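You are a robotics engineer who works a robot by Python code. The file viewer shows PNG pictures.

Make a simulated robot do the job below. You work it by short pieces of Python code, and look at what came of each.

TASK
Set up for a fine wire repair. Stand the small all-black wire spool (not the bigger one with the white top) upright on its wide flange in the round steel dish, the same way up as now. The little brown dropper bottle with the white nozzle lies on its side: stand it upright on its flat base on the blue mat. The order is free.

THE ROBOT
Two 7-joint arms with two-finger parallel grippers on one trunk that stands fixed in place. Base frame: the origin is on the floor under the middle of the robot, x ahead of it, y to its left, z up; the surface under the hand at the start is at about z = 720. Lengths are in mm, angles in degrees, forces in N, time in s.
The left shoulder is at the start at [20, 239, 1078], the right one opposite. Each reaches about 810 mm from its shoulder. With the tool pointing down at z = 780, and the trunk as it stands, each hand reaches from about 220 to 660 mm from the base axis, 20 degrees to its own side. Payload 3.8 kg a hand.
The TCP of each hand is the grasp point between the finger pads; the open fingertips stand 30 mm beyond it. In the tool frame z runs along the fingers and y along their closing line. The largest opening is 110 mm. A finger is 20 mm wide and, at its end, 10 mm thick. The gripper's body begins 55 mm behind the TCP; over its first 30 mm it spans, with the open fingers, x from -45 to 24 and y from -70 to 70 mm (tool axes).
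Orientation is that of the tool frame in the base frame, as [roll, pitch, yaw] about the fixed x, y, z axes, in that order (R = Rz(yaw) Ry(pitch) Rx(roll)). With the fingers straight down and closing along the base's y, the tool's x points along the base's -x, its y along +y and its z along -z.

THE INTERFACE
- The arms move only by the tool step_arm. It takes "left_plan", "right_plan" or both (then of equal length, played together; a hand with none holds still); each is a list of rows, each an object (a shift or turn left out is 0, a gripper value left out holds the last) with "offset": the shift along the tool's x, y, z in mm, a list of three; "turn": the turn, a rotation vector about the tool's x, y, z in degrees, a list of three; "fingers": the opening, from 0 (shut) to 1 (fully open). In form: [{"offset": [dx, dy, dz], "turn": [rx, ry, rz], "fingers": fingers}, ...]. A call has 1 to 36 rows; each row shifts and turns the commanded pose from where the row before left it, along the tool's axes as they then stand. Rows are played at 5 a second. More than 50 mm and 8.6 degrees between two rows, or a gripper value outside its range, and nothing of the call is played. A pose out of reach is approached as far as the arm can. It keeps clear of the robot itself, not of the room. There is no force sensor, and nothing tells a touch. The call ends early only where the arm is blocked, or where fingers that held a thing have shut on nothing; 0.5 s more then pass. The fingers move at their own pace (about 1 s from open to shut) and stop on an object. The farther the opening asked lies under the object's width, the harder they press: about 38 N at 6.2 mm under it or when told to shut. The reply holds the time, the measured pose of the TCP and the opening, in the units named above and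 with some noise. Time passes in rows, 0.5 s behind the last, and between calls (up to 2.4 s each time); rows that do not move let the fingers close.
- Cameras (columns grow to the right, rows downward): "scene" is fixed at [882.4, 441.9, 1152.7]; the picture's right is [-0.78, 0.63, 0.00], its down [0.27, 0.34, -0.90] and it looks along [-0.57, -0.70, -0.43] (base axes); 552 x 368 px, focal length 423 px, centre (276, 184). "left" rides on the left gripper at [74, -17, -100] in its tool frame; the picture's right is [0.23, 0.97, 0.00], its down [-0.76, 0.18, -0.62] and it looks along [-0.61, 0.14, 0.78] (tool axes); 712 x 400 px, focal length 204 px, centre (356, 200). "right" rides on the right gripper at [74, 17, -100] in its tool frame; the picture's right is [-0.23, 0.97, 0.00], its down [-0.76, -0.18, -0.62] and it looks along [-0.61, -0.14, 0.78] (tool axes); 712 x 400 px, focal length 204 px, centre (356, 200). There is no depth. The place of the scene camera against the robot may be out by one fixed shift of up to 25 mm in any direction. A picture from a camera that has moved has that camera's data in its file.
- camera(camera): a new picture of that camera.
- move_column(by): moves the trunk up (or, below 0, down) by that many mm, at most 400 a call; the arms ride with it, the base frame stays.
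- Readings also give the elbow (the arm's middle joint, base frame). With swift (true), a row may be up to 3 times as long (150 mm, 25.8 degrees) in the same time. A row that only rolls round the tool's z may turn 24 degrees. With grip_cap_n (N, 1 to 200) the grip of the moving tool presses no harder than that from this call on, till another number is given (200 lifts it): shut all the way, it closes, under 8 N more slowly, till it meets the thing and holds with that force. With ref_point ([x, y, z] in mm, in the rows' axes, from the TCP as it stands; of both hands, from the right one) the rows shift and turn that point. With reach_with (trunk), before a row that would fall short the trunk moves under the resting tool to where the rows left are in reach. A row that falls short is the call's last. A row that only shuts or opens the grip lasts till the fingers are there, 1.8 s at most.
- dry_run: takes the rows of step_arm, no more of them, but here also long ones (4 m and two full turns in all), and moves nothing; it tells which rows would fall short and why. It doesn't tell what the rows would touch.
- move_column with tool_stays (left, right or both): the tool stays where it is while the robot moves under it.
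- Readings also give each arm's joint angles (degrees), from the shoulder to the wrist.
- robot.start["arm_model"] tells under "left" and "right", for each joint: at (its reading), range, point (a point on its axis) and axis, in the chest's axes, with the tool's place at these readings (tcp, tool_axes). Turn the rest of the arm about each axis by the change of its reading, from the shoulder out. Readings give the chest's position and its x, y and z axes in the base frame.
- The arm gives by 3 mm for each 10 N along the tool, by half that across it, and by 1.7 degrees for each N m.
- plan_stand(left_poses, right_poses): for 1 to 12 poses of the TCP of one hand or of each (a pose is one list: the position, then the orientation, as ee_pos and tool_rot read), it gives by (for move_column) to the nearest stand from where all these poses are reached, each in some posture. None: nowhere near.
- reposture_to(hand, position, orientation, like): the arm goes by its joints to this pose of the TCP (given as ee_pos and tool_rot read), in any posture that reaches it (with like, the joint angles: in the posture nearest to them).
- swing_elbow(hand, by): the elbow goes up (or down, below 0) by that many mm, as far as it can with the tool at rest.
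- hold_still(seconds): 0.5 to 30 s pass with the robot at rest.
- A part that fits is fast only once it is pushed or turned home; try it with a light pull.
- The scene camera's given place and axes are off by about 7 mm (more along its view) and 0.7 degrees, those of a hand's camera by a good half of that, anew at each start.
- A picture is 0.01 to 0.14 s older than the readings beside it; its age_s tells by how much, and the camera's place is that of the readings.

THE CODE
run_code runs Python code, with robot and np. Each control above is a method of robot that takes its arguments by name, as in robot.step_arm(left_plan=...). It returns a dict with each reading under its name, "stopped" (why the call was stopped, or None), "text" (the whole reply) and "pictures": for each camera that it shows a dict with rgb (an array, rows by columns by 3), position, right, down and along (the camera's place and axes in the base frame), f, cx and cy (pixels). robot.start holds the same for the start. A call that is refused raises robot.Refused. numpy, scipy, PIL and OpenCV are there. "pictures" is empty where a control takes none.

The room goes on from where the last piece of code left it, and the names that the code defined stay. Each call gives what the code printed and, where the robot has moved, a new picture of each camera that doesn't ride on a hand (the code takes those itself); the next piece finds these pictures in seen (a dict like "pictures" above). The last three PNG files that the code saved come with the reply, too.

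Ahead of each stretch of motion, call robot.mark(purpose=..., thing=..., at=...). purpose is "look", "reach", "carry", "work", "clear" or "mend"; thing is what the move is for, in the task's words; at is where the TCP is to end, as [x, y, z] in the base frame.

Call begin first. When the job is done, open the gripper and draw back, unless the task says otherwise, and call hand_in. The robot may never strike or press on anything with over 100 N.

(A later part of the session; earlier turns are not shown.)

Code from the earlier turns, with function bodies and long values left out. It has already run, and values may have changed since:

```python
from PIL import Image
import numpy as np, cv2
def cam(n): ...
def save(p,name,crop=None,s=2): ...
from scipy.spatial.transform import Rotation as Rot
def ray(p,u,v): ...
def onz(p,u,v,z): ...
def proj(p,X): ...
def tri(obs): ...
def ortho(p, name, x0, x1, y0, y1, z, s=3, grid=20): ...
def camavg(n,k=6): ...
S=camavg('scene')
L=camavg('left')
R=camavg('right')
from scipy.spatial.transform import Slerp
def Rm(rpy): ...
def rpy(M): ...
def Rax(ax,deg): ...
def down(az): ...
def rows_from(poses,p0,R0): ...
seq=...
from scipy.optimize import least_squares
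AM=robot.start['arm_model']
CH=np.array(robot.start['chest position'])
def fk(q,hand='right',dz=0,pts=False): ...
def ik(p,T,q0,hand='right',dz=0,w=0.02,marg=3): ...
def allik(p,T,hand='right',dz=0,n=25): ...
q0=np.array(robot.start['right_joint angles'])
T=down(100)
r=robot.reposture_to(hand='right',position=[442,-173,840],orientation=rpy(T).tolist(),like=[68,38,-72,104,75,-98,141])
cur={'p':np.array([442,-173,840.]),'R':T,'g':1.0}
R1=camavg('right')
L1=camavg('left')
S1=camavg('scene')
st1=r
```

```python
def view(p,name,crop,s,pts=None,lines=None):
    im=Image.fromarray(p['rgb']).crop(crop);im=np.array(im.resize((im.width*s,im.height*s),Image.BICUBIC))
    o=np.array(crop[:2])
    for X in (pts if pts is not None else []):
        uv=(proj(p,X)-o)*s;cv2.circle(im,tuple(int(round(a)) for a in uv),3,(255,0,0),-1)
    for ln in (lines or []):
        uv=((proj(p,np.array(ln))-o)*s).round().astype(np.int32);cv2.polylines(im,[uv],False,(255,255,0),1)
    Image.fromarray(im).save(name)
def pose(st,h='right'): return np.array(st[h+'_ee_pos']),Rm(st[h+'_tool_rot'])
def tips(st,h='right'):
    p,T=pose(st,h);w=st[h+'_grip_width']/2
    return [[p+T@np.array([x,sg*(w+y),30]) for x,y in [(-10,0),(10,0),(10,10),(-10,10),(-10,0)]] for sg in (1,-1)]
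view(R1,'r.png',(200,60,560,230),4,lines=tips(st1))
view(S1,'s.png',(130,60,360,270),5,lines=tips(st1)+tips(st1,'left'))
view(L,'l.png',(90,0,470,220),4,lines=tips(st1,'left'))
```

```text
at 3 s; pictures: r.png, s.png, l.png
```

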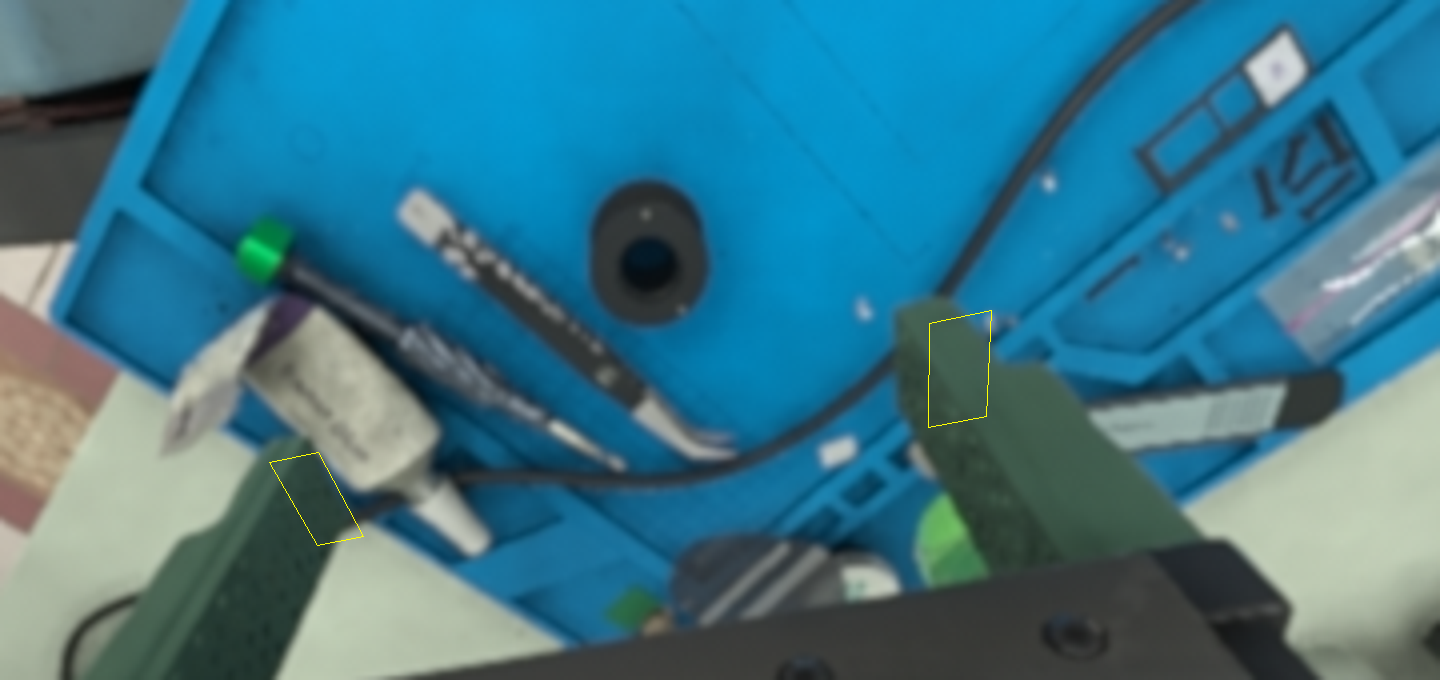

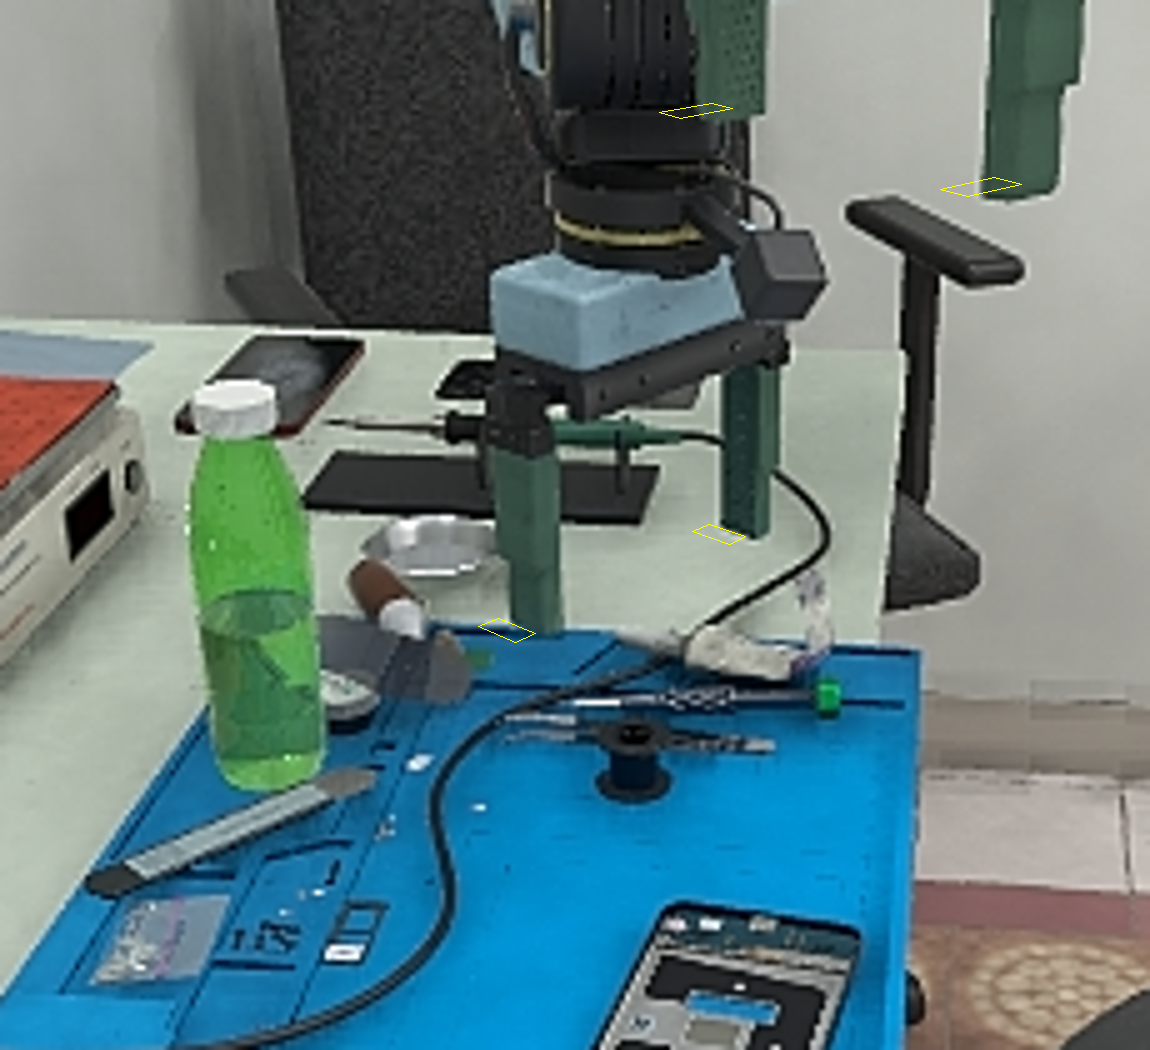

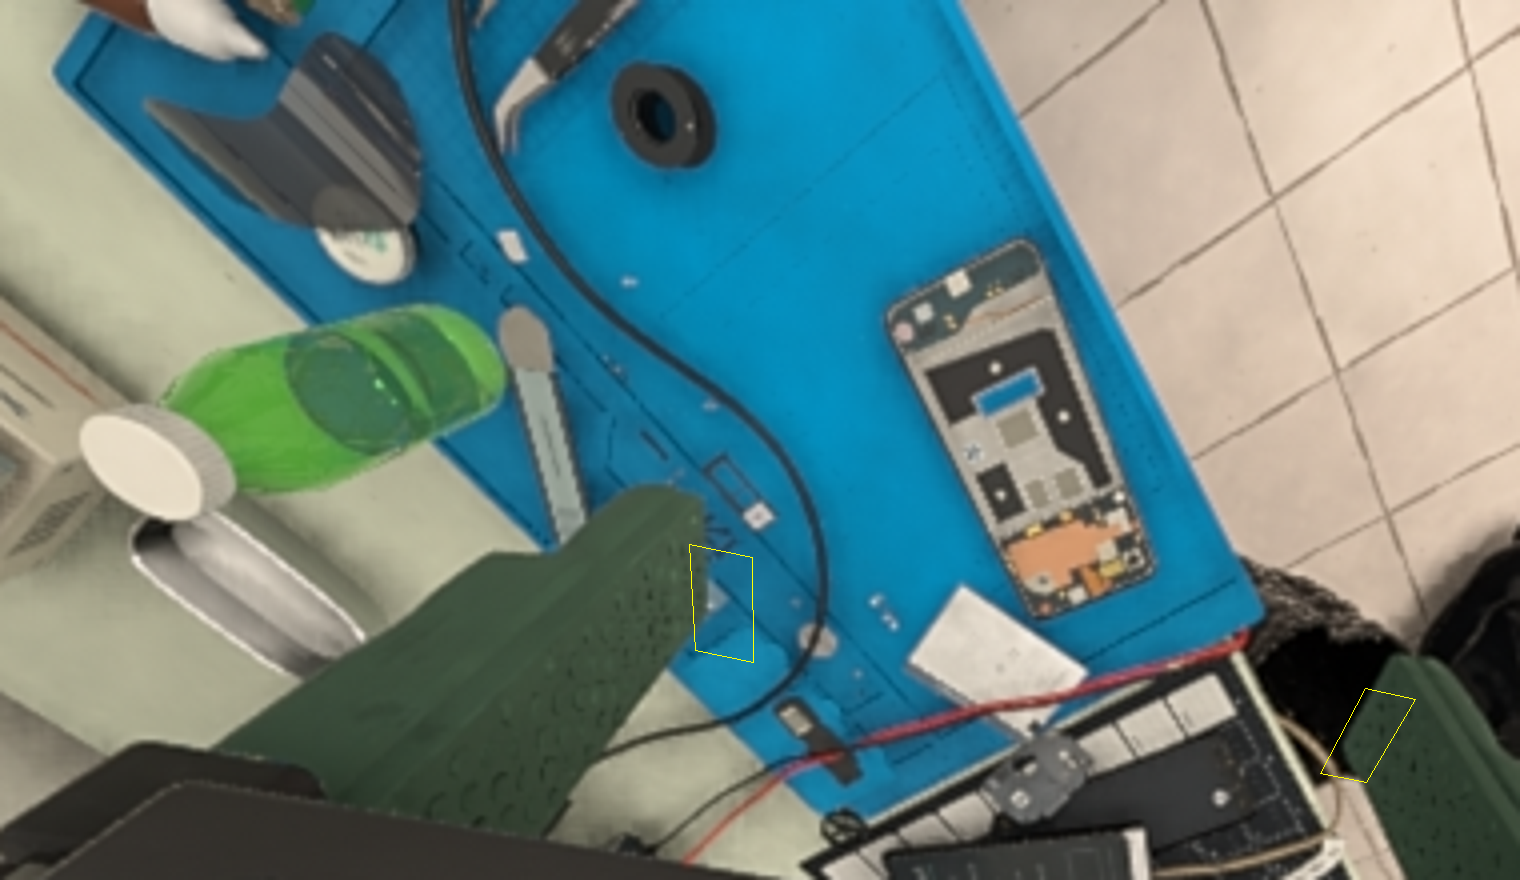

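```python
V={'S':('scene',S),'S1':('scene',S1),'L':('left',L),'R0':('right',R),'R1':('right',R1)}
s5=lambda a,b:('S1',130+a/5,60+b/5); l4=lambda a,b:('L',90+a/4,b/4); r6=lambda a,b:('R0',350+a/6,70+b/6); r4=lambda a,b:('R1',200+a/4,60+b/4)
OB={'spooltop':[s5(634,735),l4(655,114),r6(1028,402),r4(649,265)],
'chip':[s5(420,762),l4(513,246),r4(838,451)],
'screw':[s5(479,807),l4(629,282),r6(870,565),r4(864,309)],
'sim':[s5(345,952),l4(759,515),r6(980,740),r4(1277,69)],
'matNR':[s5(921,651),('R0',536,16),r4(50,318)],
'knob':[s5(828,698),r4(265,250)],
'tweez':[s5(773,746),r6(1092,152),r4(408,200)],
'glue':[s5(620,636),r6(728,275),r4(480,548)],
'matFR':[l4(52,70),r6(272,632)],
'cap':[s5(234,391),l4(141,466)],
'phone':[l4(958,283),s5(762,922)],
'matNL':[('S',307,340),l4(1265,615),('R0',656,166)],
'screw2':[l4(710,405),r4(1049,182)],
}
def tp(st,h,v):
    p,T=pose(st,h);return p+T@np.array(v,float)
st0=robot.start
KN=[(tp(st1,'right',[0,55,30]),r4(896,357)),(tp(st1,'right',[0,-55,30]),r4(329,475)),
(tp(st0,'left',[0,-55,30]),l4(706,550)),(tp(st0,'left',[0,55,30]),l4(1366,702)),
(tp(st1,'right',[0,60,30]),s5(536,629)),(tp(st1,'right',[0,-60,30]),s5(746,533)),
(tp(st1,'left',[0,60,30]),s5(1021,191)),(tp(st1,'left',[0,-60,30]),s5(731,112)),
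(tp(st0,'right',[0,-60,30]),('S',180+186/5,328/5)),(tp(st0,'right',[0,60,30]),('S',180+323/5,365/5))]
CAL={n:np.zeros(6) for n in ['scene','left','right']}
def corr(p,c):
    B=np.stack([p['right'],p['down'],p['along']],1)
    B2=B@Rot.from_rotvec(np.radians(c[3:6])).as_matrix()
    q=dict(p);q['position']=p['position']+B@c[:3];q['right'],q['down'],q['along']=B2.T
    return q
def BA(verbose=True):
    names=list(OB);X0=np.array([tri([(V[v][1],a,b) for v,a,b in OB[n]])[0] for n in names])
    cn=['scene','left','right']
    sig=np.r_[[12,12,12,.7,.7,.7],[4,4,5,.5,.5,.5],[4,4,5,.5,.5,.5]]
    def f(x,show=False):
        C={k:corr(p,x[6*cn.index(n):6*cn.index(n)+6]) for k,(n,p) in V.items()}
        X=x[18:].reshape(-1,3);res=[x[:18]/sig]
        for n,Xi in zip(names,X):
            e=[proj(C[v],Xi)-[a,b] for v,a,b in OB[n]];res+=[a/.5 for a in e]
            if show: print(n,Xi.round(1),np.round(e,1).tolist())
        for Xi,(v,a,b) in KN:
            e=proj(C[v],Xi)-[a,b];res.append(e/.8)
            if show: print('kn',v,e.round(1))
        return np.concatenate(res)
    s=least_squares(f,np.r_[np.zeros(18),X0.ravel()],loss='soft_l1',f_scale=1.5)
    f(s.x,verbose)
    for i,n in enumerate(cn): CAL[n]=s.x[6*i:6*i+6];print(n,CAL[n].round(2))
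    return dict(zip(names,s.x[18:].reshape(-1,3)))
PT=BA()
def C(k): return corr(V[k][1],CAL[V[k][0]])
```

```text
spooltop [ 452.2 -167.7  743.4] [[0.2, 0.4], [-0.1, 0.3], [0.2, 0.1], [-0.2, 0.2]]
chip [ 511.9 -237.2  721.8] [[0.1, 0.1], [0.2, -0.2], [0.2, 0.2]]
screw [ 513.7 -190.2  722.6] [[-0.2, 0.2], [0.1, -0.2], [0.3, -0.3], [0.2, 0.3]]
sim [ 604.3 -135.3  722.1] [[0.1, -0.0], [-0.3, -0.2], [-0.2, -0.1], [0.2, -0.1]]
matNR [ 282.8 -180.6  724.6] [[-0.5, 0.1], [-0.0, 0.0], [-0.2, -0.1]]
knob [ 352.6 -163.1  730.7] [[0.1, -0.0], [0.0, 0.0]]
tweez [ 390.3 -154.7  722.8] [[0.0, 0.4], [0.1, 0.2], [-0.2, 0.1]]
glue [ 395.3 -257.4  738.3] [[-0.2, -0.5], [-0.1, -0.2], [0.1, -0.2]]
matFR [ 493.1 -395.1  726.6] [[0.1, -0.2], [-0.1, 0.3]]
cap [ 563.3 -267.3  886.8] [[0.2, 0.2], [-0.1, 0.1]]
phone [480.5 -51.6 727.2] [[-0.2, 0.1], [0.3, 0.1]]
matNL [594.7 138.1 721.9] [[-0.1, -0.1], [0.4, -0.0], [-0.1, -0.0]]
screw2 [ 557.8 -158.9  719.6] [[-0.2, 0.1], [-0.0, -0.1]]
kn R1 [-0.5  0.1]
kn R1 [ 0.7 -0.7]
kn L [0.2 0.9]
kn L [ 0.  -0.9]
kn S1 [ 0.1 -0.6]
kn S1 [-0.  -0.2]
kn S1 [-0.5 -0.4]
kn S1 [ 0.3 -0.1]
kn S [ 0.1 -0.4]
kn S [-0.1 -0.6]
scene [-7.53 -0.75 -3.97 -0.11 -0.23 -0.31]
left [ 1.46  5.27 15.93  0.15 -0.07 -0.42]
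right [ 3.5   5.29 -5.86  0.09  0.17 -0.07]
at 3 s; pictures: none, as the robot has not moved
```

```python
def circ(c,r,ax=(0,0,1),n=40):
    ax=np.array(ax,float);ax/=np.linalg.norm(ax);u=np.cross(ax,[1,0,0.01]);u/=np.linalg.norm(u);v=np.cross(ax,u)
    return [np.array(c)+r*(np.cos(t)*u+np.sin(t)*v) for t in np.linspace(0,2*np.pi,n)]
def multi(keys,X,name,lines=None,pts=None,mm=60,size=480):
    ims=[]
    for k in keys:
        p=C(k);uv=proj(p,X);d=(np.array(X)-p['position'])@p['along'];h=mm*p['f']/d
        s=size/(2*h);o=uv-h
        M=np.array([[s,0,-(o[0]-.5)*s-.5],[0,s,-(o[1]-.5)*s-.5]])
        im=cv2.warpAffine(p['rgb'],M,(size,size),flags=cv2.INTER_CUBIC)
        for ln in (lines or []):
            w=((proj(p,np.array(ln))-o)*s).round().astype(np.int32);cv2.polylines(im,[w],False,(255,255,0),1)
        for Xp in (pts or []):
            w=((proj(p,np.array(Xp))-o)*s).round().astype(int);cv2.circle(im,(int(w[0]),int(w[1])),2,(255,0,0),-1)
        cv2.putText(im,k,(5,15),0,.5,(255,0,0),1)
        MM[k]=(o,s,len(ims)%3*size,len(ims)//3*size)
        ims.append(im)
    while len(ims)>3 and len(ims)%3: ims.append(np.zeros_like(ims[0]))
    Image.fromarray(np.vstack([np.hstack(ims[i:i+3]) for i in range(0,len(ims),3)])).save(name)
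MM={}
def mp(k,a,b):
    o,s,x0,y0=MM[k];return (k,o[0]+(a-x0)/s,o[1]+(b-y0)/s)
sp=PT['spooltop']
multi(['S1','L','R0','R1'],sp-[0,0,10],'m.png',lines=[circ(sp,15),circ(sp-[0,0,22],16)],mm=35)
```

```text
at 3 s; pictures: m.png
```

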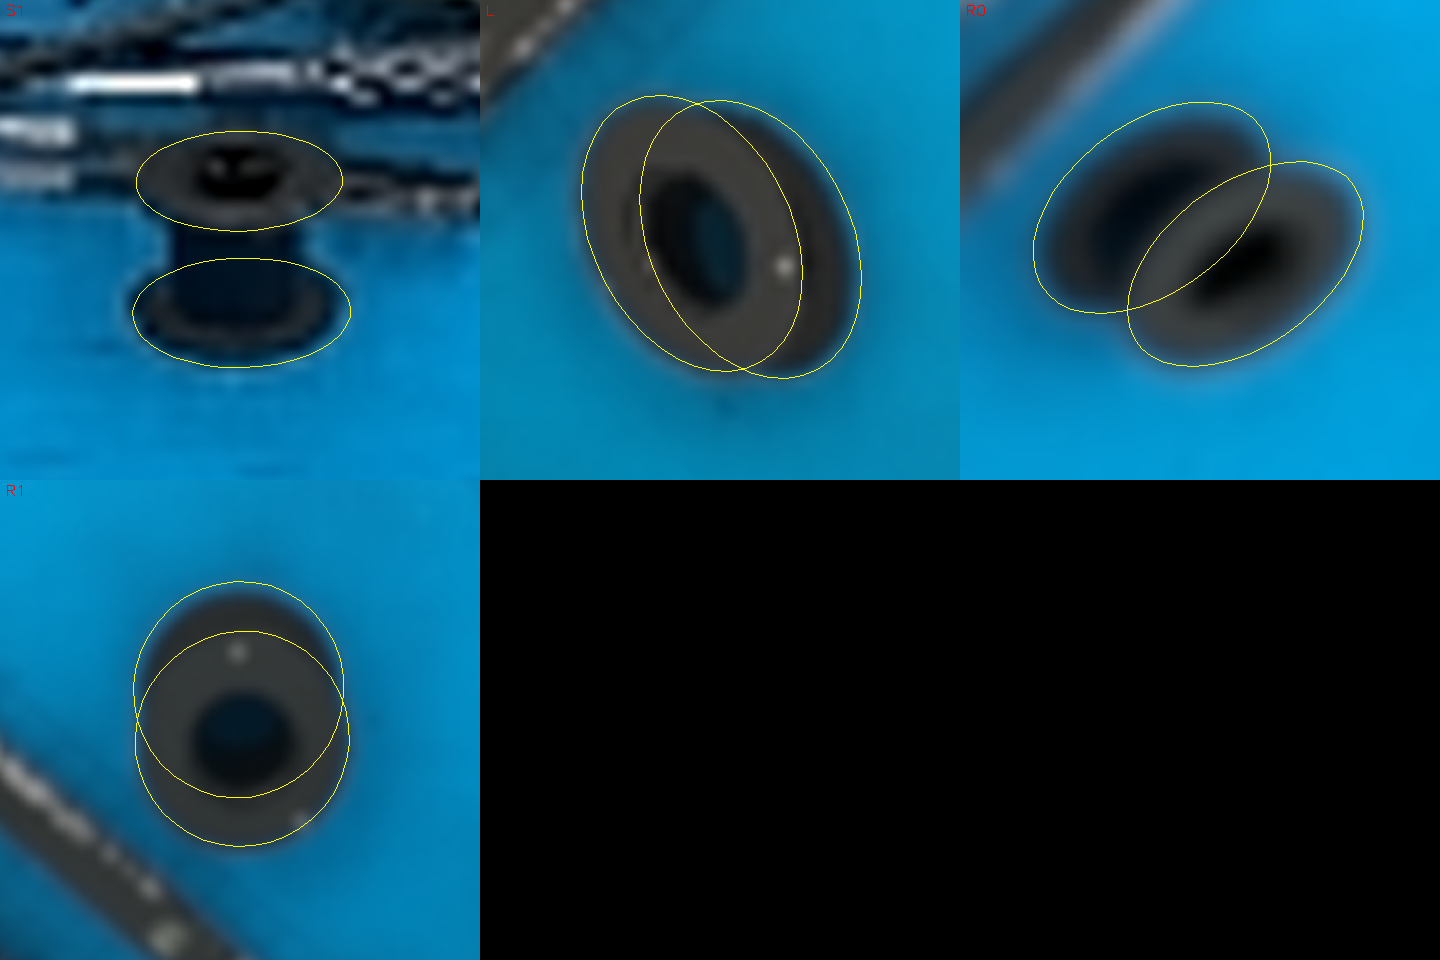

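```python
def tr(obs): return tri([(C(v),a,b) for v,a,b in obs])
d,e=tr([('S',130+520/6,110+353/6),('R0',350+221/6,70+398/6)]);print(d,e)
multi(['S','R0'],d,'m.png',lines=[circ(d,35),circ([d[0],d[1],720],26)],mm=60,size=600)
multi(['S','R0','L'],[460,-350,735],'n.png',mm=60,size=500)
```

```text
[ 402.2 -402.6  733.6] [[0.6, 0.2], [-0.4, 0.8]]
at 3 s; pictures: m.png, n.png
```

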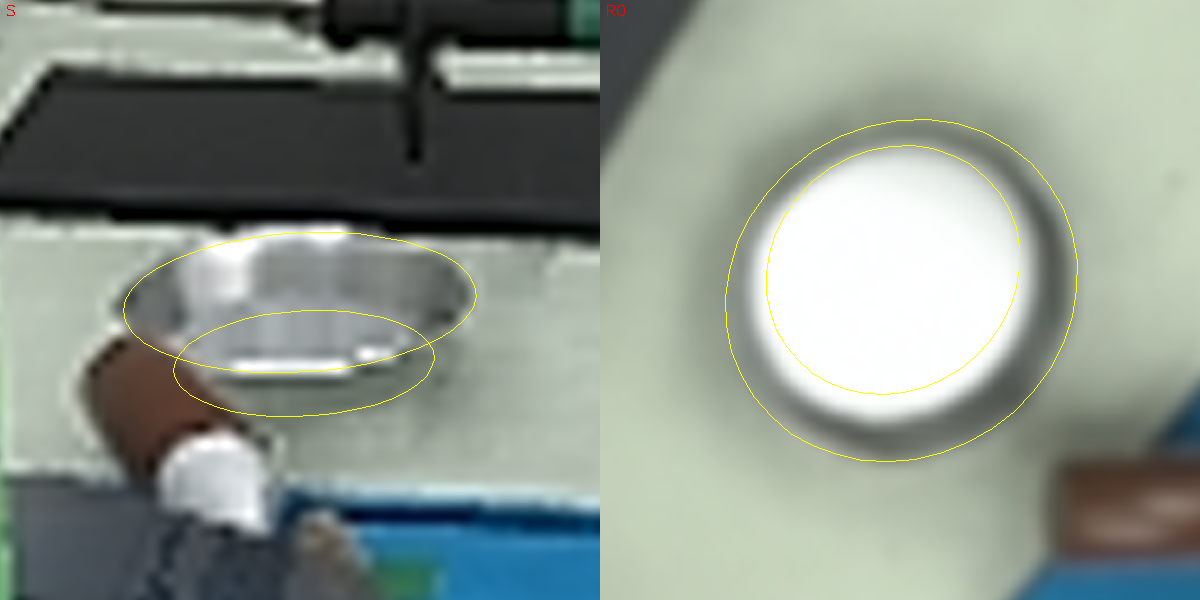

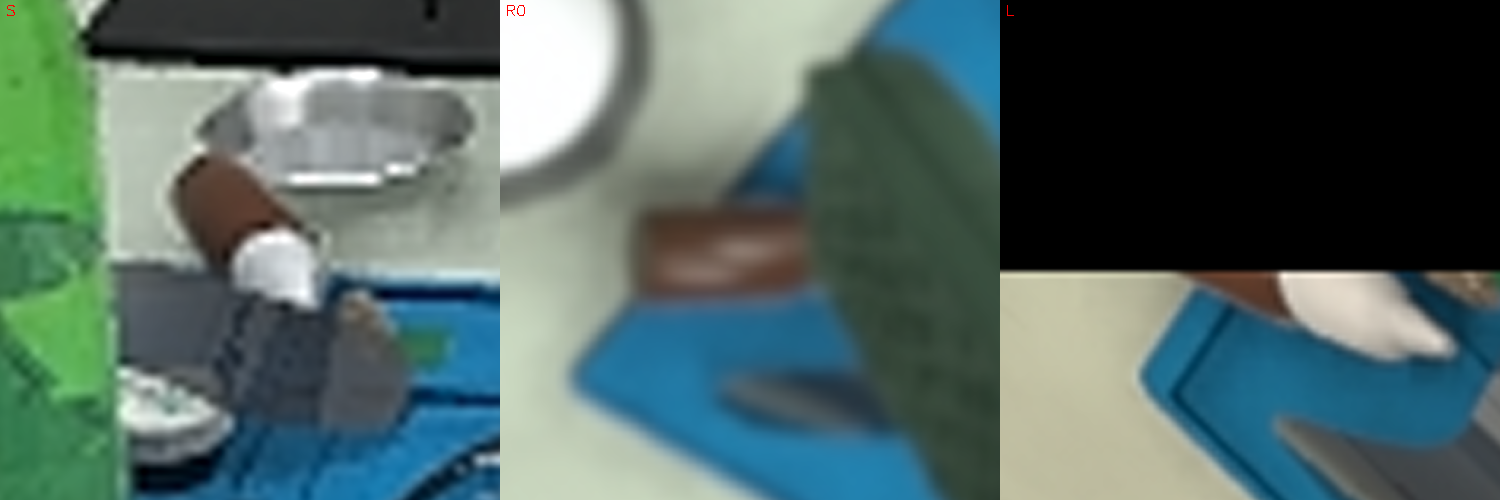

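```python
from scipy.interpolate import PchipInterpolator
def path(way,vmax=35,wmax=7.5,nmin=4):
    # way: list of (p,R,g); smooth path from cur
    ps=[cur['p']]+[np.array(w[0],float) for w in way];Rs=[cur['R']]+[w[1] for w in way]
    gs=[cur['g']]
    for w in way: gs.append(w[2] if len(w)>2 and w[2] is not None else gs[-1])
    t=[0]
    for i in range(1,len(ps)):
        a=np.degrees(Rot.from_matrix(Rs[i-1].T@Rs[i]).magnitude())
        t.append(t[-1]+max(np.linalg.norm(ps[i]-ps[i-1])/vmax,a/wmax,.05))
    pi=PchipInterpolator(t,np.array(ps));sl=Slerp(t,Rot.from_matrix(np.array(Rs)))
    n=max(nmin,int(np.ceil(t[-1]))+3)
    v=np.array([min(1,(i+1)/2.5,(n-i)/3.5) for i in range(n)]);s=np.minimum(np.cumsum(v)/v.sum()*t[-1],t[-1])
    return [(pi(a),sl(a).as_matrix(),(np.interp(a,t,gs) if max(gs)>min(gs) else None)) for a in s]
def brief(r):
    print('t',r['t'],'stopped',r['stopped'],r['right_ee_pos'],r['right_tool_rot'],'w',r['right_grip_width'],'q',r['right_joint angles'],'el',r['right_elbow'],'chest',r['chest position'])
    p,T=pose(r);print('  err',(p-cur['p']).round(1),np.degrees(Rot.from_matrix(T@cur['R'].T).as_rotvec()).round(2))
def play(poses,**kw):
    r=robot.step_arm(right_plan=rows_from(poses,cur['p'],cur['R']),**kw)
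    cur['p']=np.array(poses[-1][0],float);cur['R']=poses[-1][1]
    for q in poses:
        if len(q)>2 and q[2] is not None: cur['g']=q[2]
    brief(r);return r
def go(way,vmax=35,wmax=7.5,nmin=4,**kw): return play(path(way,vmax,wmax,nmin),**kw)
def snap(tag,cams=('right','scene','left'),k=5):
    for n in cams: V[n[0].upper()+tag]=(n,camavg(n,k))
robot.mark(purpose='reach',thing='small all-black wire spool',at=[452,-168,760])
r=go([([452,-168,795],down(100),0.5),([452.2,-167.7,760],down(100),0.42)],vmax=22)
st2=r
print(r['text'][-300:])
snap('2')
multi(['S2','R2','L2'],sp-[0,0,5],'m.png',lines=[circ(sp,15)]+tips(r),mm=50,size=500)
```

```text
t 4.7 stopped None [452.1, -166.5, 759.8] [179.9, -0.2, 100.0] w 45.8 q [63.5, 36.2, -76.4, 96.8, 68.8, -89.6, 137.9] el [271.5, -406.1, 960.0] chest [0.4, 0.4, 1077.7]
  err [-0.1  1.2 -0.2] [ 0.21 -0.06 -0.  ]
5, 36.2, -76.4, 96.8, 68.8, -89.6, 137.9]
right_elbow: [271.5, -406.1, 960.0]
right joints allow a turn about the tool's z of: [50.0, -310.0]
trunk travel left (down, up): [-175.0, 395.0]
chest position: [0.4, 0.4, 1077.7]
chest axes: [[1.0, 0.0, -0.0001], [0.0, 1.0, -0.0001], [0.0001, 0.0001, 1.0]]
at 5 s; pictures: scene, m.png
```

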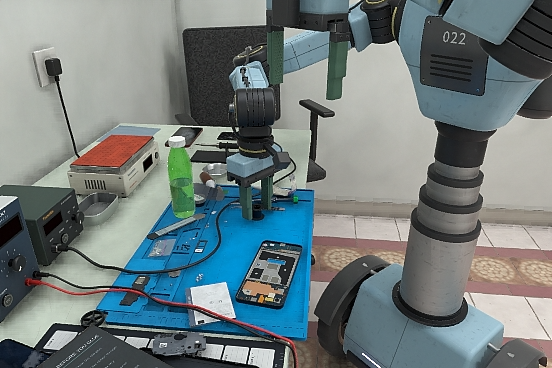

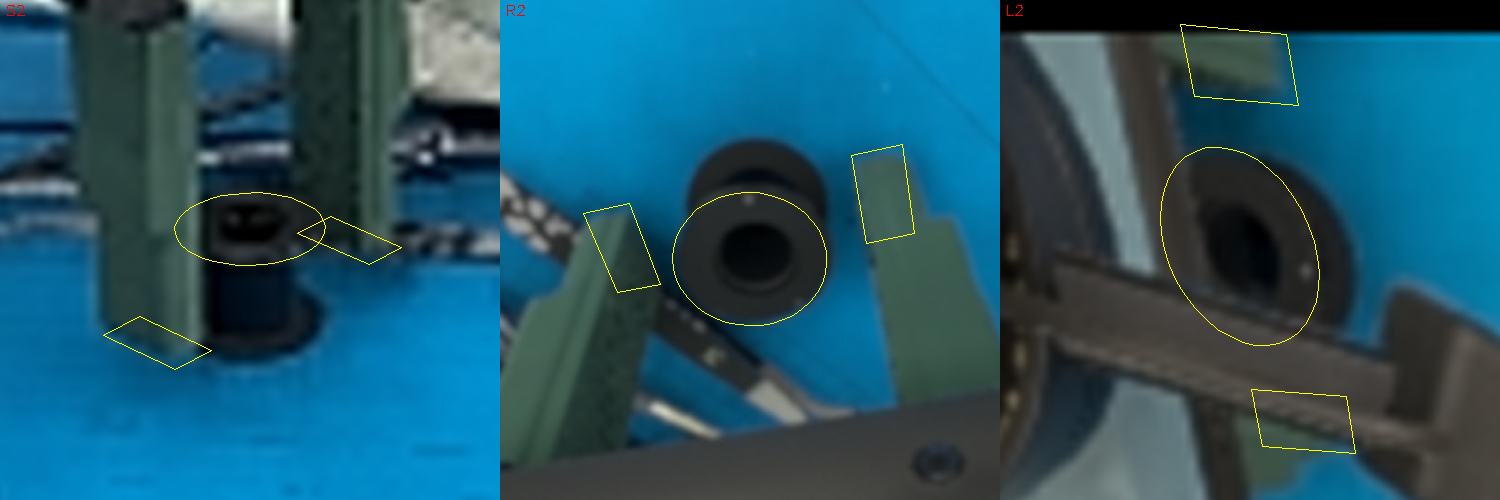

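```python
r=robot.step_arm(right_plan=[{'fingers':0.0}],grip_cap_n=14);cur['g']=0.0;brief(r)
snap('3',('right','scene'))
multi(['S3','R3'],sp-[0,0,5],'m.png',lines=[circ(sp,15)]+tips(r),mm=50,size=500)
```

```text
t 6.6 stopped None [452.0, -166.4, 760.2] [179.9, -0.2, 100.0] w 29.4 q [63.5, 36.2, -76.3, 96.8, 68.8, -89.7, 137.9] el [271.5, -406.1, 960.0] chest [0.3, 0.3, 1077.7]
  err [-0.2  1.3  0.2] [ 0.21 -0.06 -0.  ]
at 7 s; pictures: scene, m.png
```

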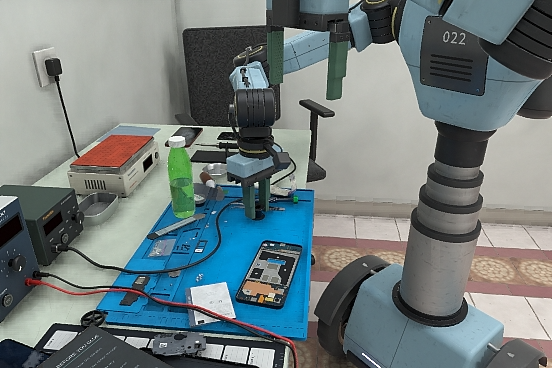

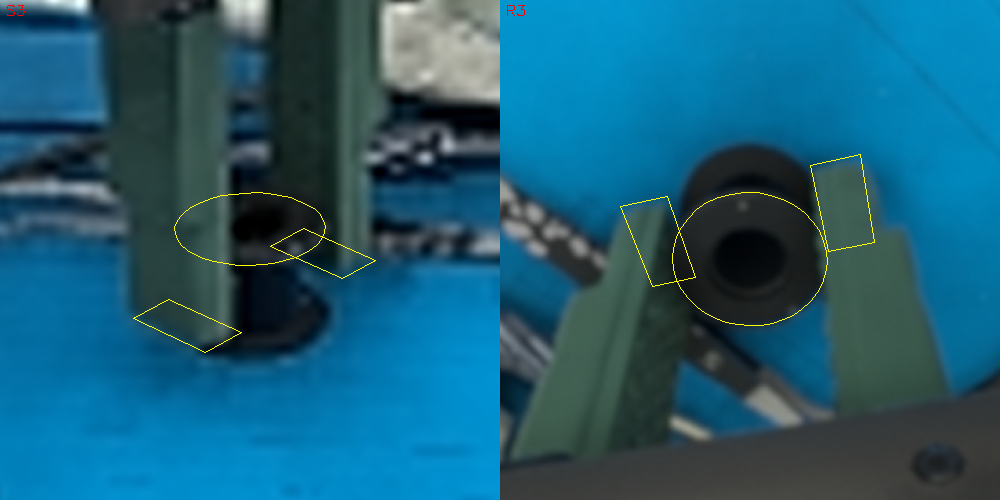

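```python
robot.mark(purpose='carry',thing='small all-black wire spool',at=[402,-402,759])
way=[([451,-170,795],down(100)),([438,-225,828],down(98)),([410,-350,828],down(92)),([402.5,-402,800],down(90))]
ps=path(way,vmax=32)
d=robot.dry_run(right_plan=rows_from(ps,cur['p'],cur['R']));print(d['text'])
if 'short' not in d['text'] or 'no row' in d['text']:
    r=play(ps);st4=r
    snap('4')
    save(V['R4'][1],'r.png',(180,0,560,260),4)
    dc=np.array([402.5,-402,733.6])
    multi(['S4','R4'],dc+[0,0,15],'m.png',lines=[circ(dc,35),circ([402.5,-402,720],28)]+tips(r),mm=70,size=600)
```

```text
every row is in reach
t 10.1 stopped None [402.5, -401.9, 800.5] [-180.0, -0.1, 90.2] w 29.3 q [59.0, 71.2, -68.1, 104.6, 78.8, -85.2, 121.9] el [137.0, -533.1, 1023.0] chest [0.4, 0.3, 1078.0]
  err [0.  0.1 0.5] [0.1 0.  0.2]
at 10 s; pictures: scene, r.png, m.png
```

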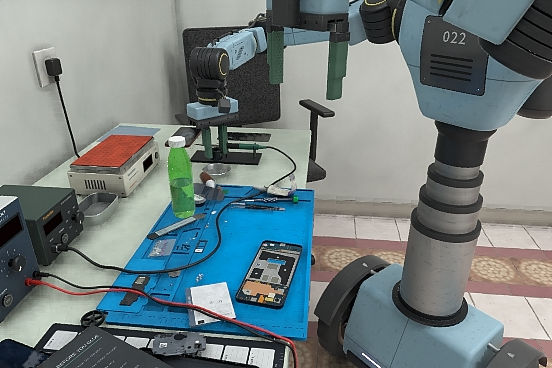

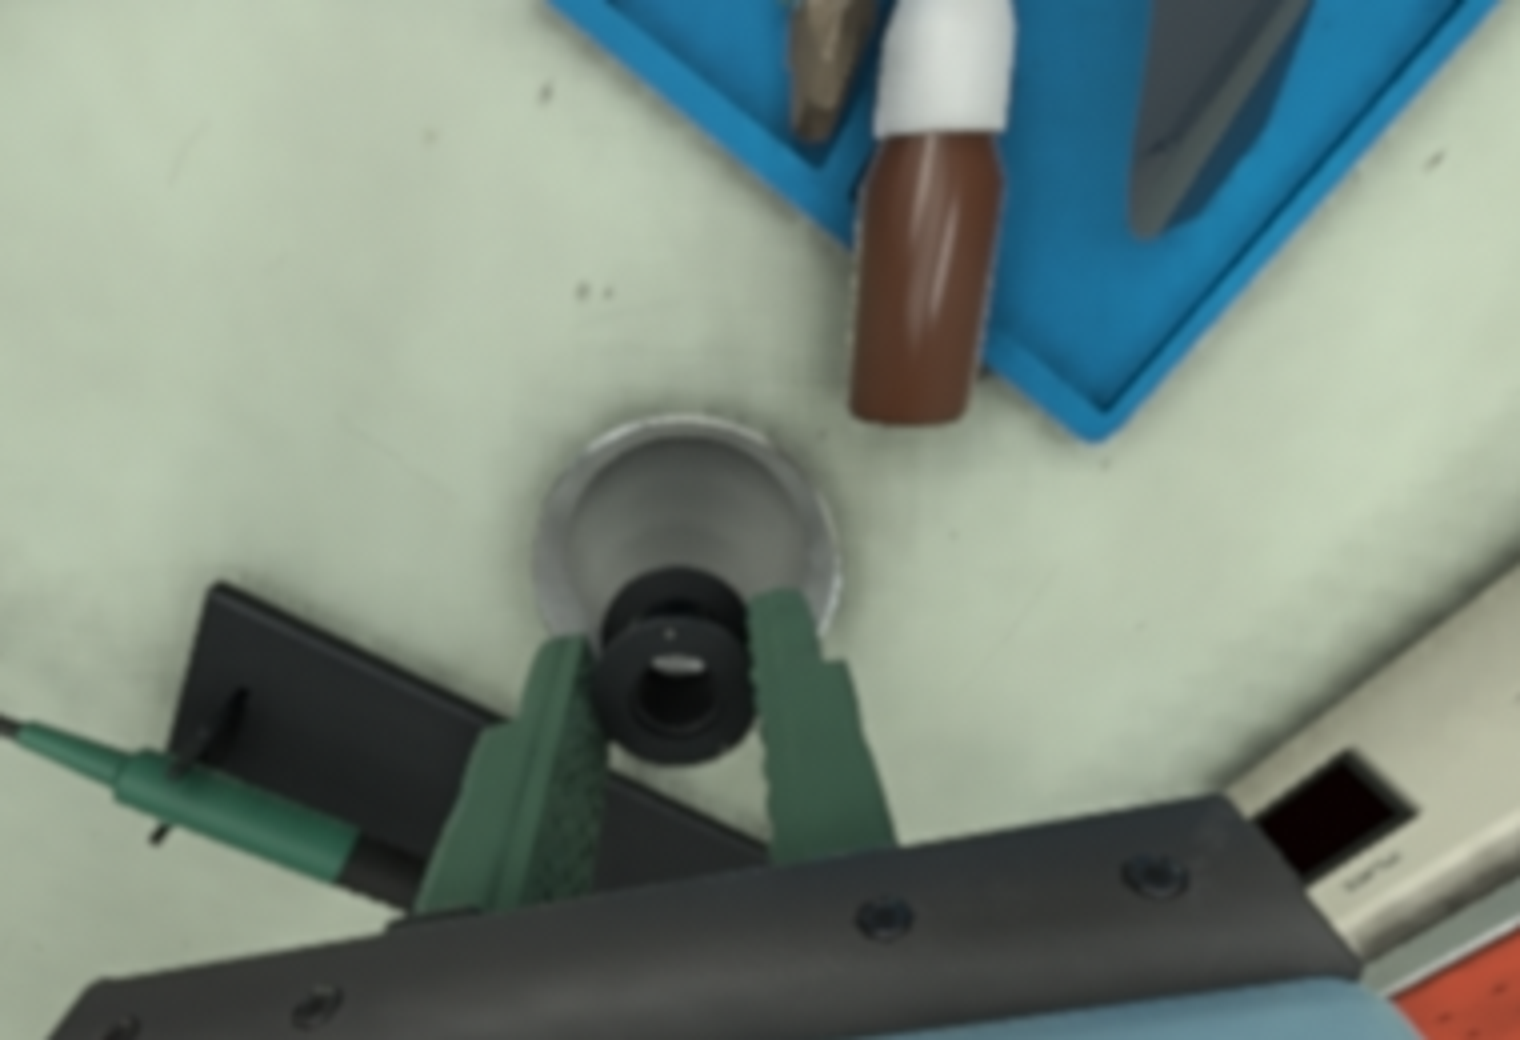

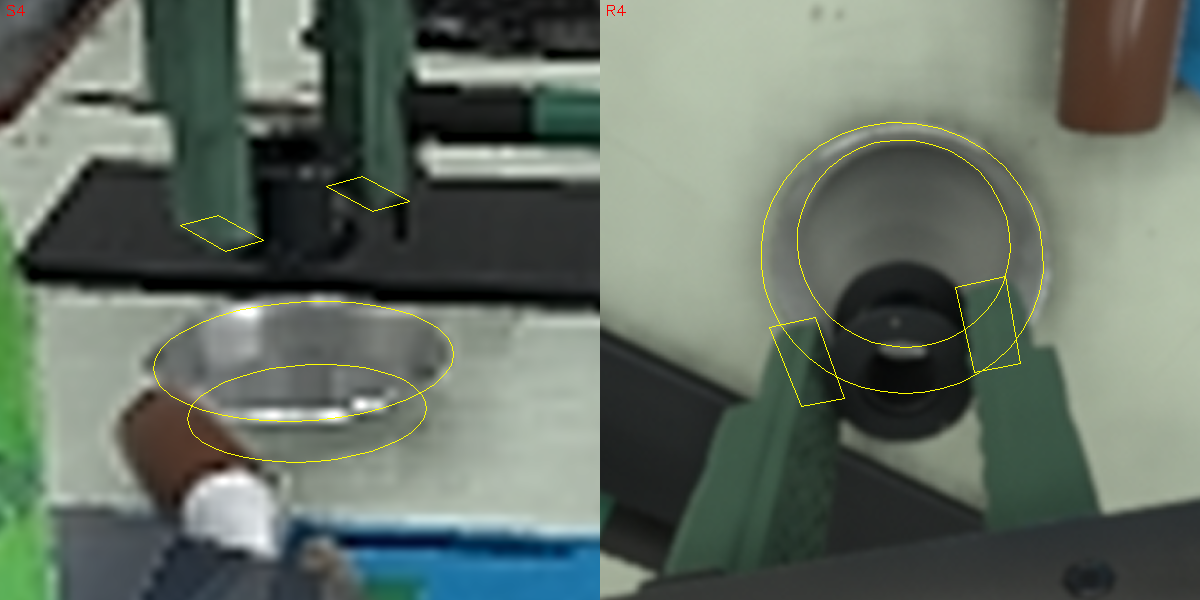

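```python
q4=lambda a,b:('R4',180+a/4,b/4)
OB['speck']=[q4(545,93),r6(398,326)]
OB['matFR'].append(q4(1099,446))
OB['solbase']=[q4(217,582),('R0',778/2,125/2),s5(643,521)]
OB['disp']=[q4(1351,748),('R0',681/2,396/2),('S',130+135/6,110+305/6)][:2]
KN+= [(tp(st4,'right',[0,19.7,30]),mp('S4',218,232)),(tp(st4,'right',[0,-19.7,30]),mp('S4',369,196))]
PT=BA()
view(C('R2'),'r.png',(200,0,560,230),4)
```

```text
spooltop [ 452.2 -168.2  744. ] [[0.2, 0.4], [-0.0, 0.2], [0.2, 0.1], [-0.2, 0.3]]
chip [ 512.  -237.4  722.5] [[0.0, 0.1], [0.2, -0.2], [0.2, 0.2]]
screw [ 513.5 -190.4  723.4] [[-0.2, 0.1], [0.1, -0.3], [0.2, -0.5], [0.3, 0.3]]
sim [ 603.3 -135.2  722.9] [[0.3, 0.0], [-0.3, -0.4], [-0.4, -0.5], [0.4, -0.0]]
matNR [ 283.1 -182.4  724.8] [[-0.6, 0.0], [0.0, -0.1], [-0.0, -0.1]]
knob [ 352.6 -164.5  730.8] [[0.1, -0.0], [0.0, 0.0]]
tweez [ 390.3 -155.9  723.2] [[0.0, 0.3], [0.1, 0.2], [-0.2, 0.1]]
glue [ 395.7 -258.2  739.1] [[-0.3, -0.7], [-0.1, -0.1], [0.1, -0.3]]
matFR [ 494.4 -394.9  728.5] [[-0.0, 0.1], [-0.0, 0.4], [-0.2, -0.0]]
cap [ 563.6 -266.2  887.7] [[0.0, 0.0], [-0.0, 0.0]]
phone [479.9 -52.3 728. ] [[-0.3, 0.2], [0.3, 0.1]]
matNL [592.7 137.2 722.8] [[-0.0, -0.1], [0.3, -0.0], [-0.1, 0.0]]
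screw2 [ 558.  -159.6  718.4] [[-0.1, 0.1], [-0.0, -0.1]]
speck [ 400.5 -317.3  728. ] [[0.2, 0.2], [17.1, -0.4]]
solbase [ 292.4 -383.9  722.6] [[-0.4, -0.1], [-0.3, 0.2], [-0.6, 0.5]]
disp [ 625.1 -556.2  653.2] [[-0.3, -0.1], [0.1, 11.5]]
kn R1 [-0.5  0.1]
kn R1 [ 0.3 -1.5]
kn L [0.1 0.6]
kn L [ 0.1 -0.3]
kn S1 [ 0.  -0.2]
kn S1 [ 0.2 -0.1]
kn S1 [-0.7 -0.2]
kn S1 [-0.  -0.1]
kn S [ 0.5 -0.7]
kn S [ 0.3 -0.8]
kn S4 [0.6 0.1]
kn S4 [ 0.2 -0.2]
scene [-4.21 -2.5  -0.54 -0.19 -0.49 -0.34]
left [ 1.33  5.55 16.24  0.33  0.02 -0.67]
right [ 3.46  4.44 -5.69 -0.3   0.29 -0.37]
at 10 s; pictures: r.png
```

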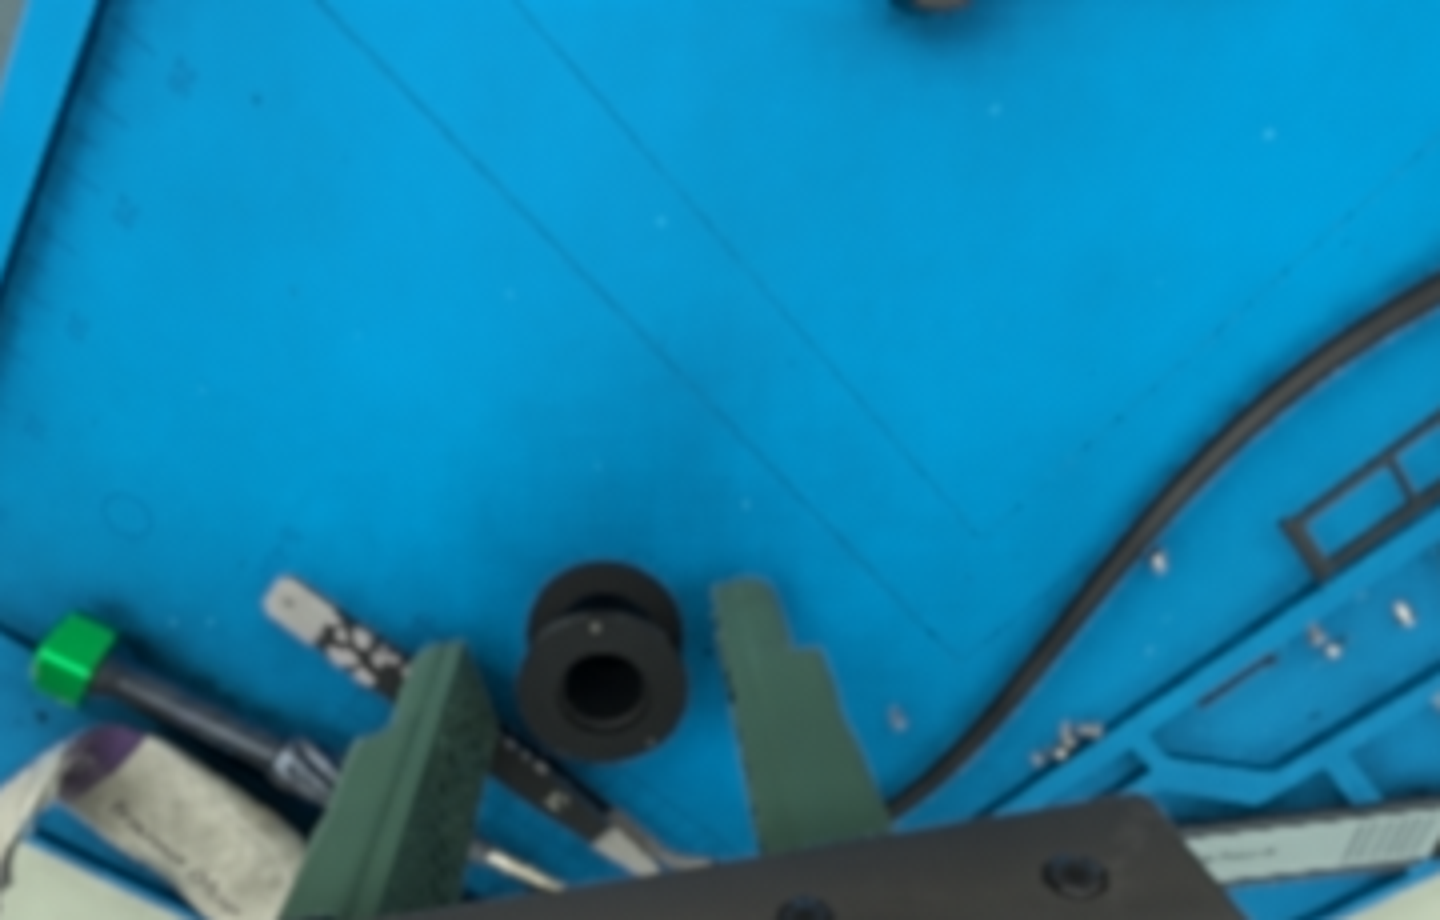

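```python
del OB['disp']
q2=lambda a,b:('R2',200+a/4,b/4)
OB['spooltop'].append(q2(604,690));OB['screw'].append(q2(897,719));OB['screw2'].append(q2(1159,562));OB['knob'].append(q2(74,660));OB['tweez'].append(q2(273,589))
del OB['speck']
PT=BA()
ortho(C('R0'),'a.png',280,540,-480,-280,720,4)
ortho(C('R4'),'b.png',280,540,-480,-280,720,4)
```

```text
spooltop [ 452.2 -167.6  742.3] [[0.1, 0.5], [0.3, 0.2], [-0.1, 0.2], [0.6, -0.2], [-0.7, 0.4]]
chip [ 511.9 -237.6  720.5] [[0.0, 0.1], [0.1, -0.6], [0.5, 0.0]]
screw [ 513.6 -190.2  721.3] [[-0.2, 0.2], [0.2, -0.5], [0.1, -0.2], [0.5, -0.1], [-0.0, 0.2]]
sim [ 604.7 -135.   721. ] [[0.0, -0.0], [-0.4, -0.1], [-0.2, 0.1], [0.0, -0.2]]
matNR [ 281.5 -180.3  724.4] [[-0.4, -0.2], [-0.0, -0.1], [0.0, -0.2]]
knob [ 350.7 -163.3  728.8] [[0.4, 0.2], [0.2, -0.1], [-0.1, 0.2]]
tweez [ 389.6 -154.3  721.5] [[0.2, 0.5], [-0.1, 0.2], [0.5, -0.4], [-0.5, 0.4]]
glue [ 394.3 -257.6  737.9] [[-0.0, -0.8], [-0.1, -0.3], [0.2, -0.3]]
matFR [ 494.9 -395.6  726.1] [[-0.1, 0.4], [0.1, 1.3], [-0.5, -0.0]]
cap [ 564.1 -266.8  886.5] [[0.2, 0.2], [-0.1, 0.1]]
phone [480.2 -51.4 726.1] [[-0.2, 0.1], [0.2, 0.0]]
matNL [594.4 139.2 720.7] [[-0.1, -0.1], [0.3, 0.1], [-0.1, -0.1]]
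screw2 [ 557.3 -157.9  721. ] [[-0.2, 0.1], [0.6, -0.6], [-0.4, 0.3]]
solbase [ 289.9 -383.   720.7] [[-0.3, 0.1], [-0.1, 0.2], [-0.3, 0.8]]
kn R1 [ 0.3 -0.4]
kn R1 [ 2.1 -1.2]
kn L [0.2 0.7]
kn L [-0.1 -0.6]
kn S1 [ 0.1 -0.9]
kn S1 [-0.2 -0.5]
kn S1 [-0.8 -0.2]
kn S1 [0.3 0. ]
kn S [ 0.2 -0.5]
kn S [-0.1 -0.6]
kn S4 [ 0.3 -0.3]
kn S4 [-0.2 -0.5]
scene [-7.76 -0.74 -6.81 -0.15 -0.19 -0.4 ]
left [ 1.06  5.43 15.94  0.24  0.12 -0.55]
right [ 2.67  6.55 -6.46  0.36  0.15 -0.07]
at 10 s; pictures: a.png, b.png
```

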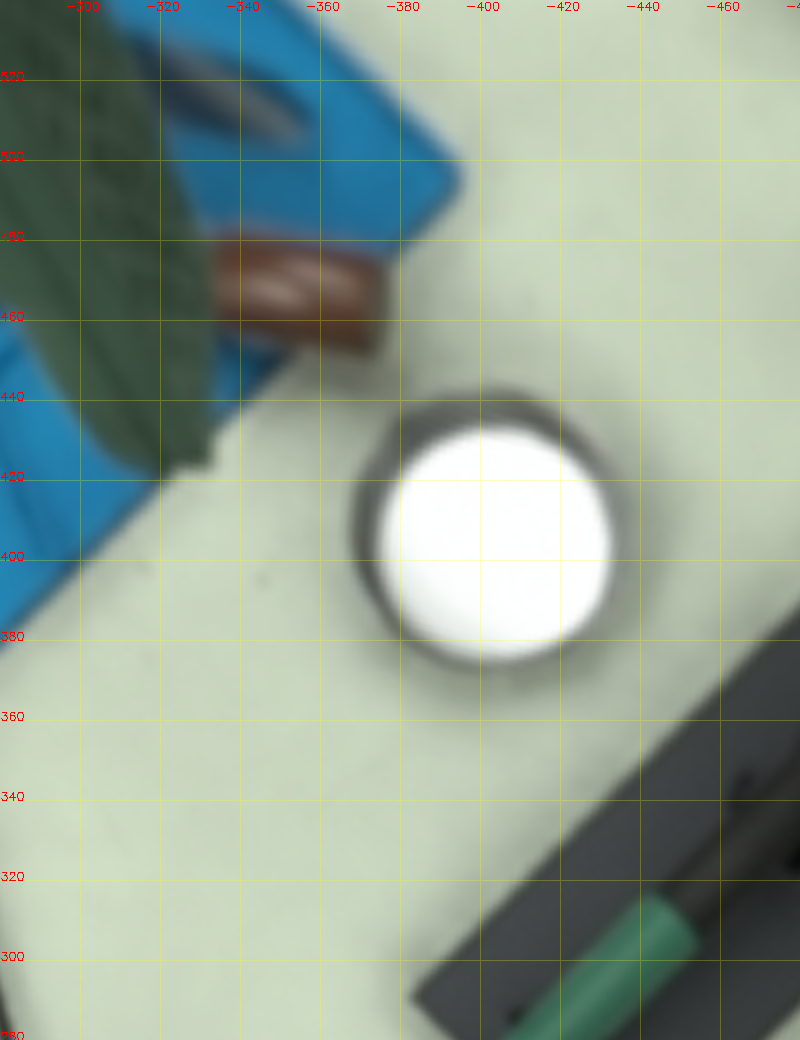

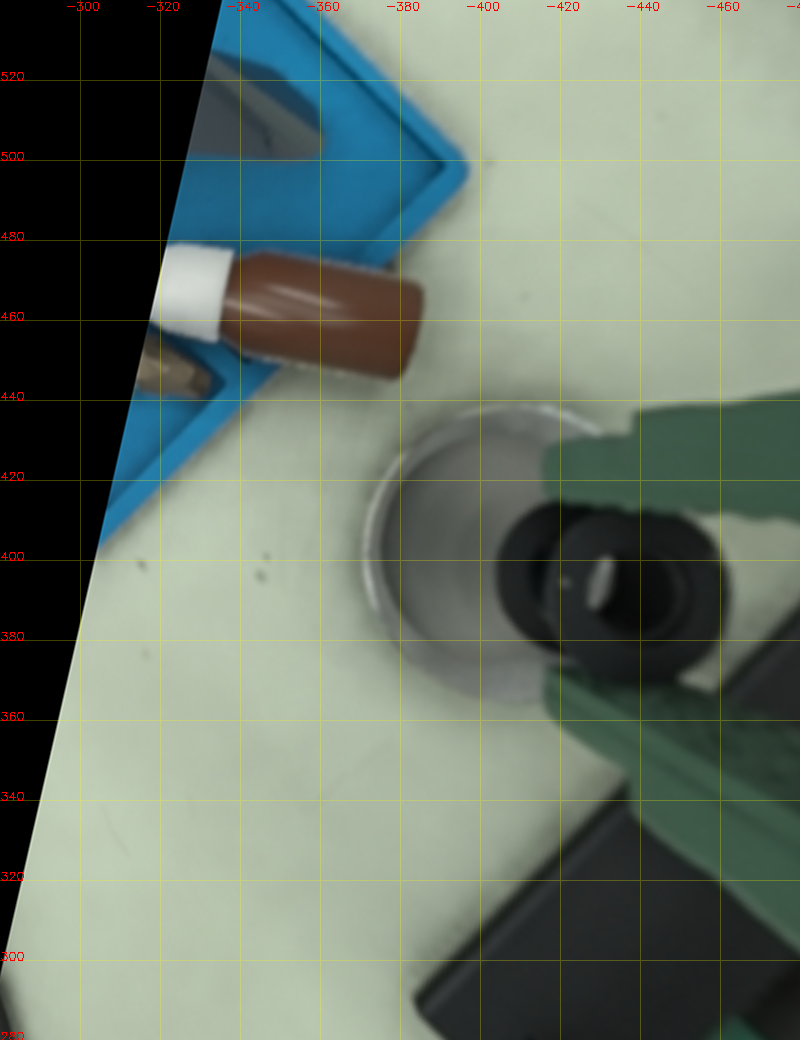

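```python
r=go([([403.5,-403,758],down(90))],vmax=12);st5=r
snap('5',('right','scene'))
save(V['R5'][1],'r.png',(180,0,560,260),4)
dc=np.array([403.5,-403,733])
multi(['S5','R5'],dc,'m.png',lines=[circ(dc,35),circ([403.5,-403,720],29)]+tips(r),mm=55,size=600)
```

```text
t 11.8 stopped None [402.1, -404.0, 761.1] [179.9, -0.1, 90.2] w 29.4 q [57.8, 70.1, -72.8, 102.3, 76.7, -79.4, 121.7] el [140.7, -530.2, 1012.4] chest [-1.7, -0.2, 1077.9]
  err [-1.4 -1.   3.1] [ 0.1 -0.1  0.2]
at 12 s; pictures: scene, r.png, m.png
```

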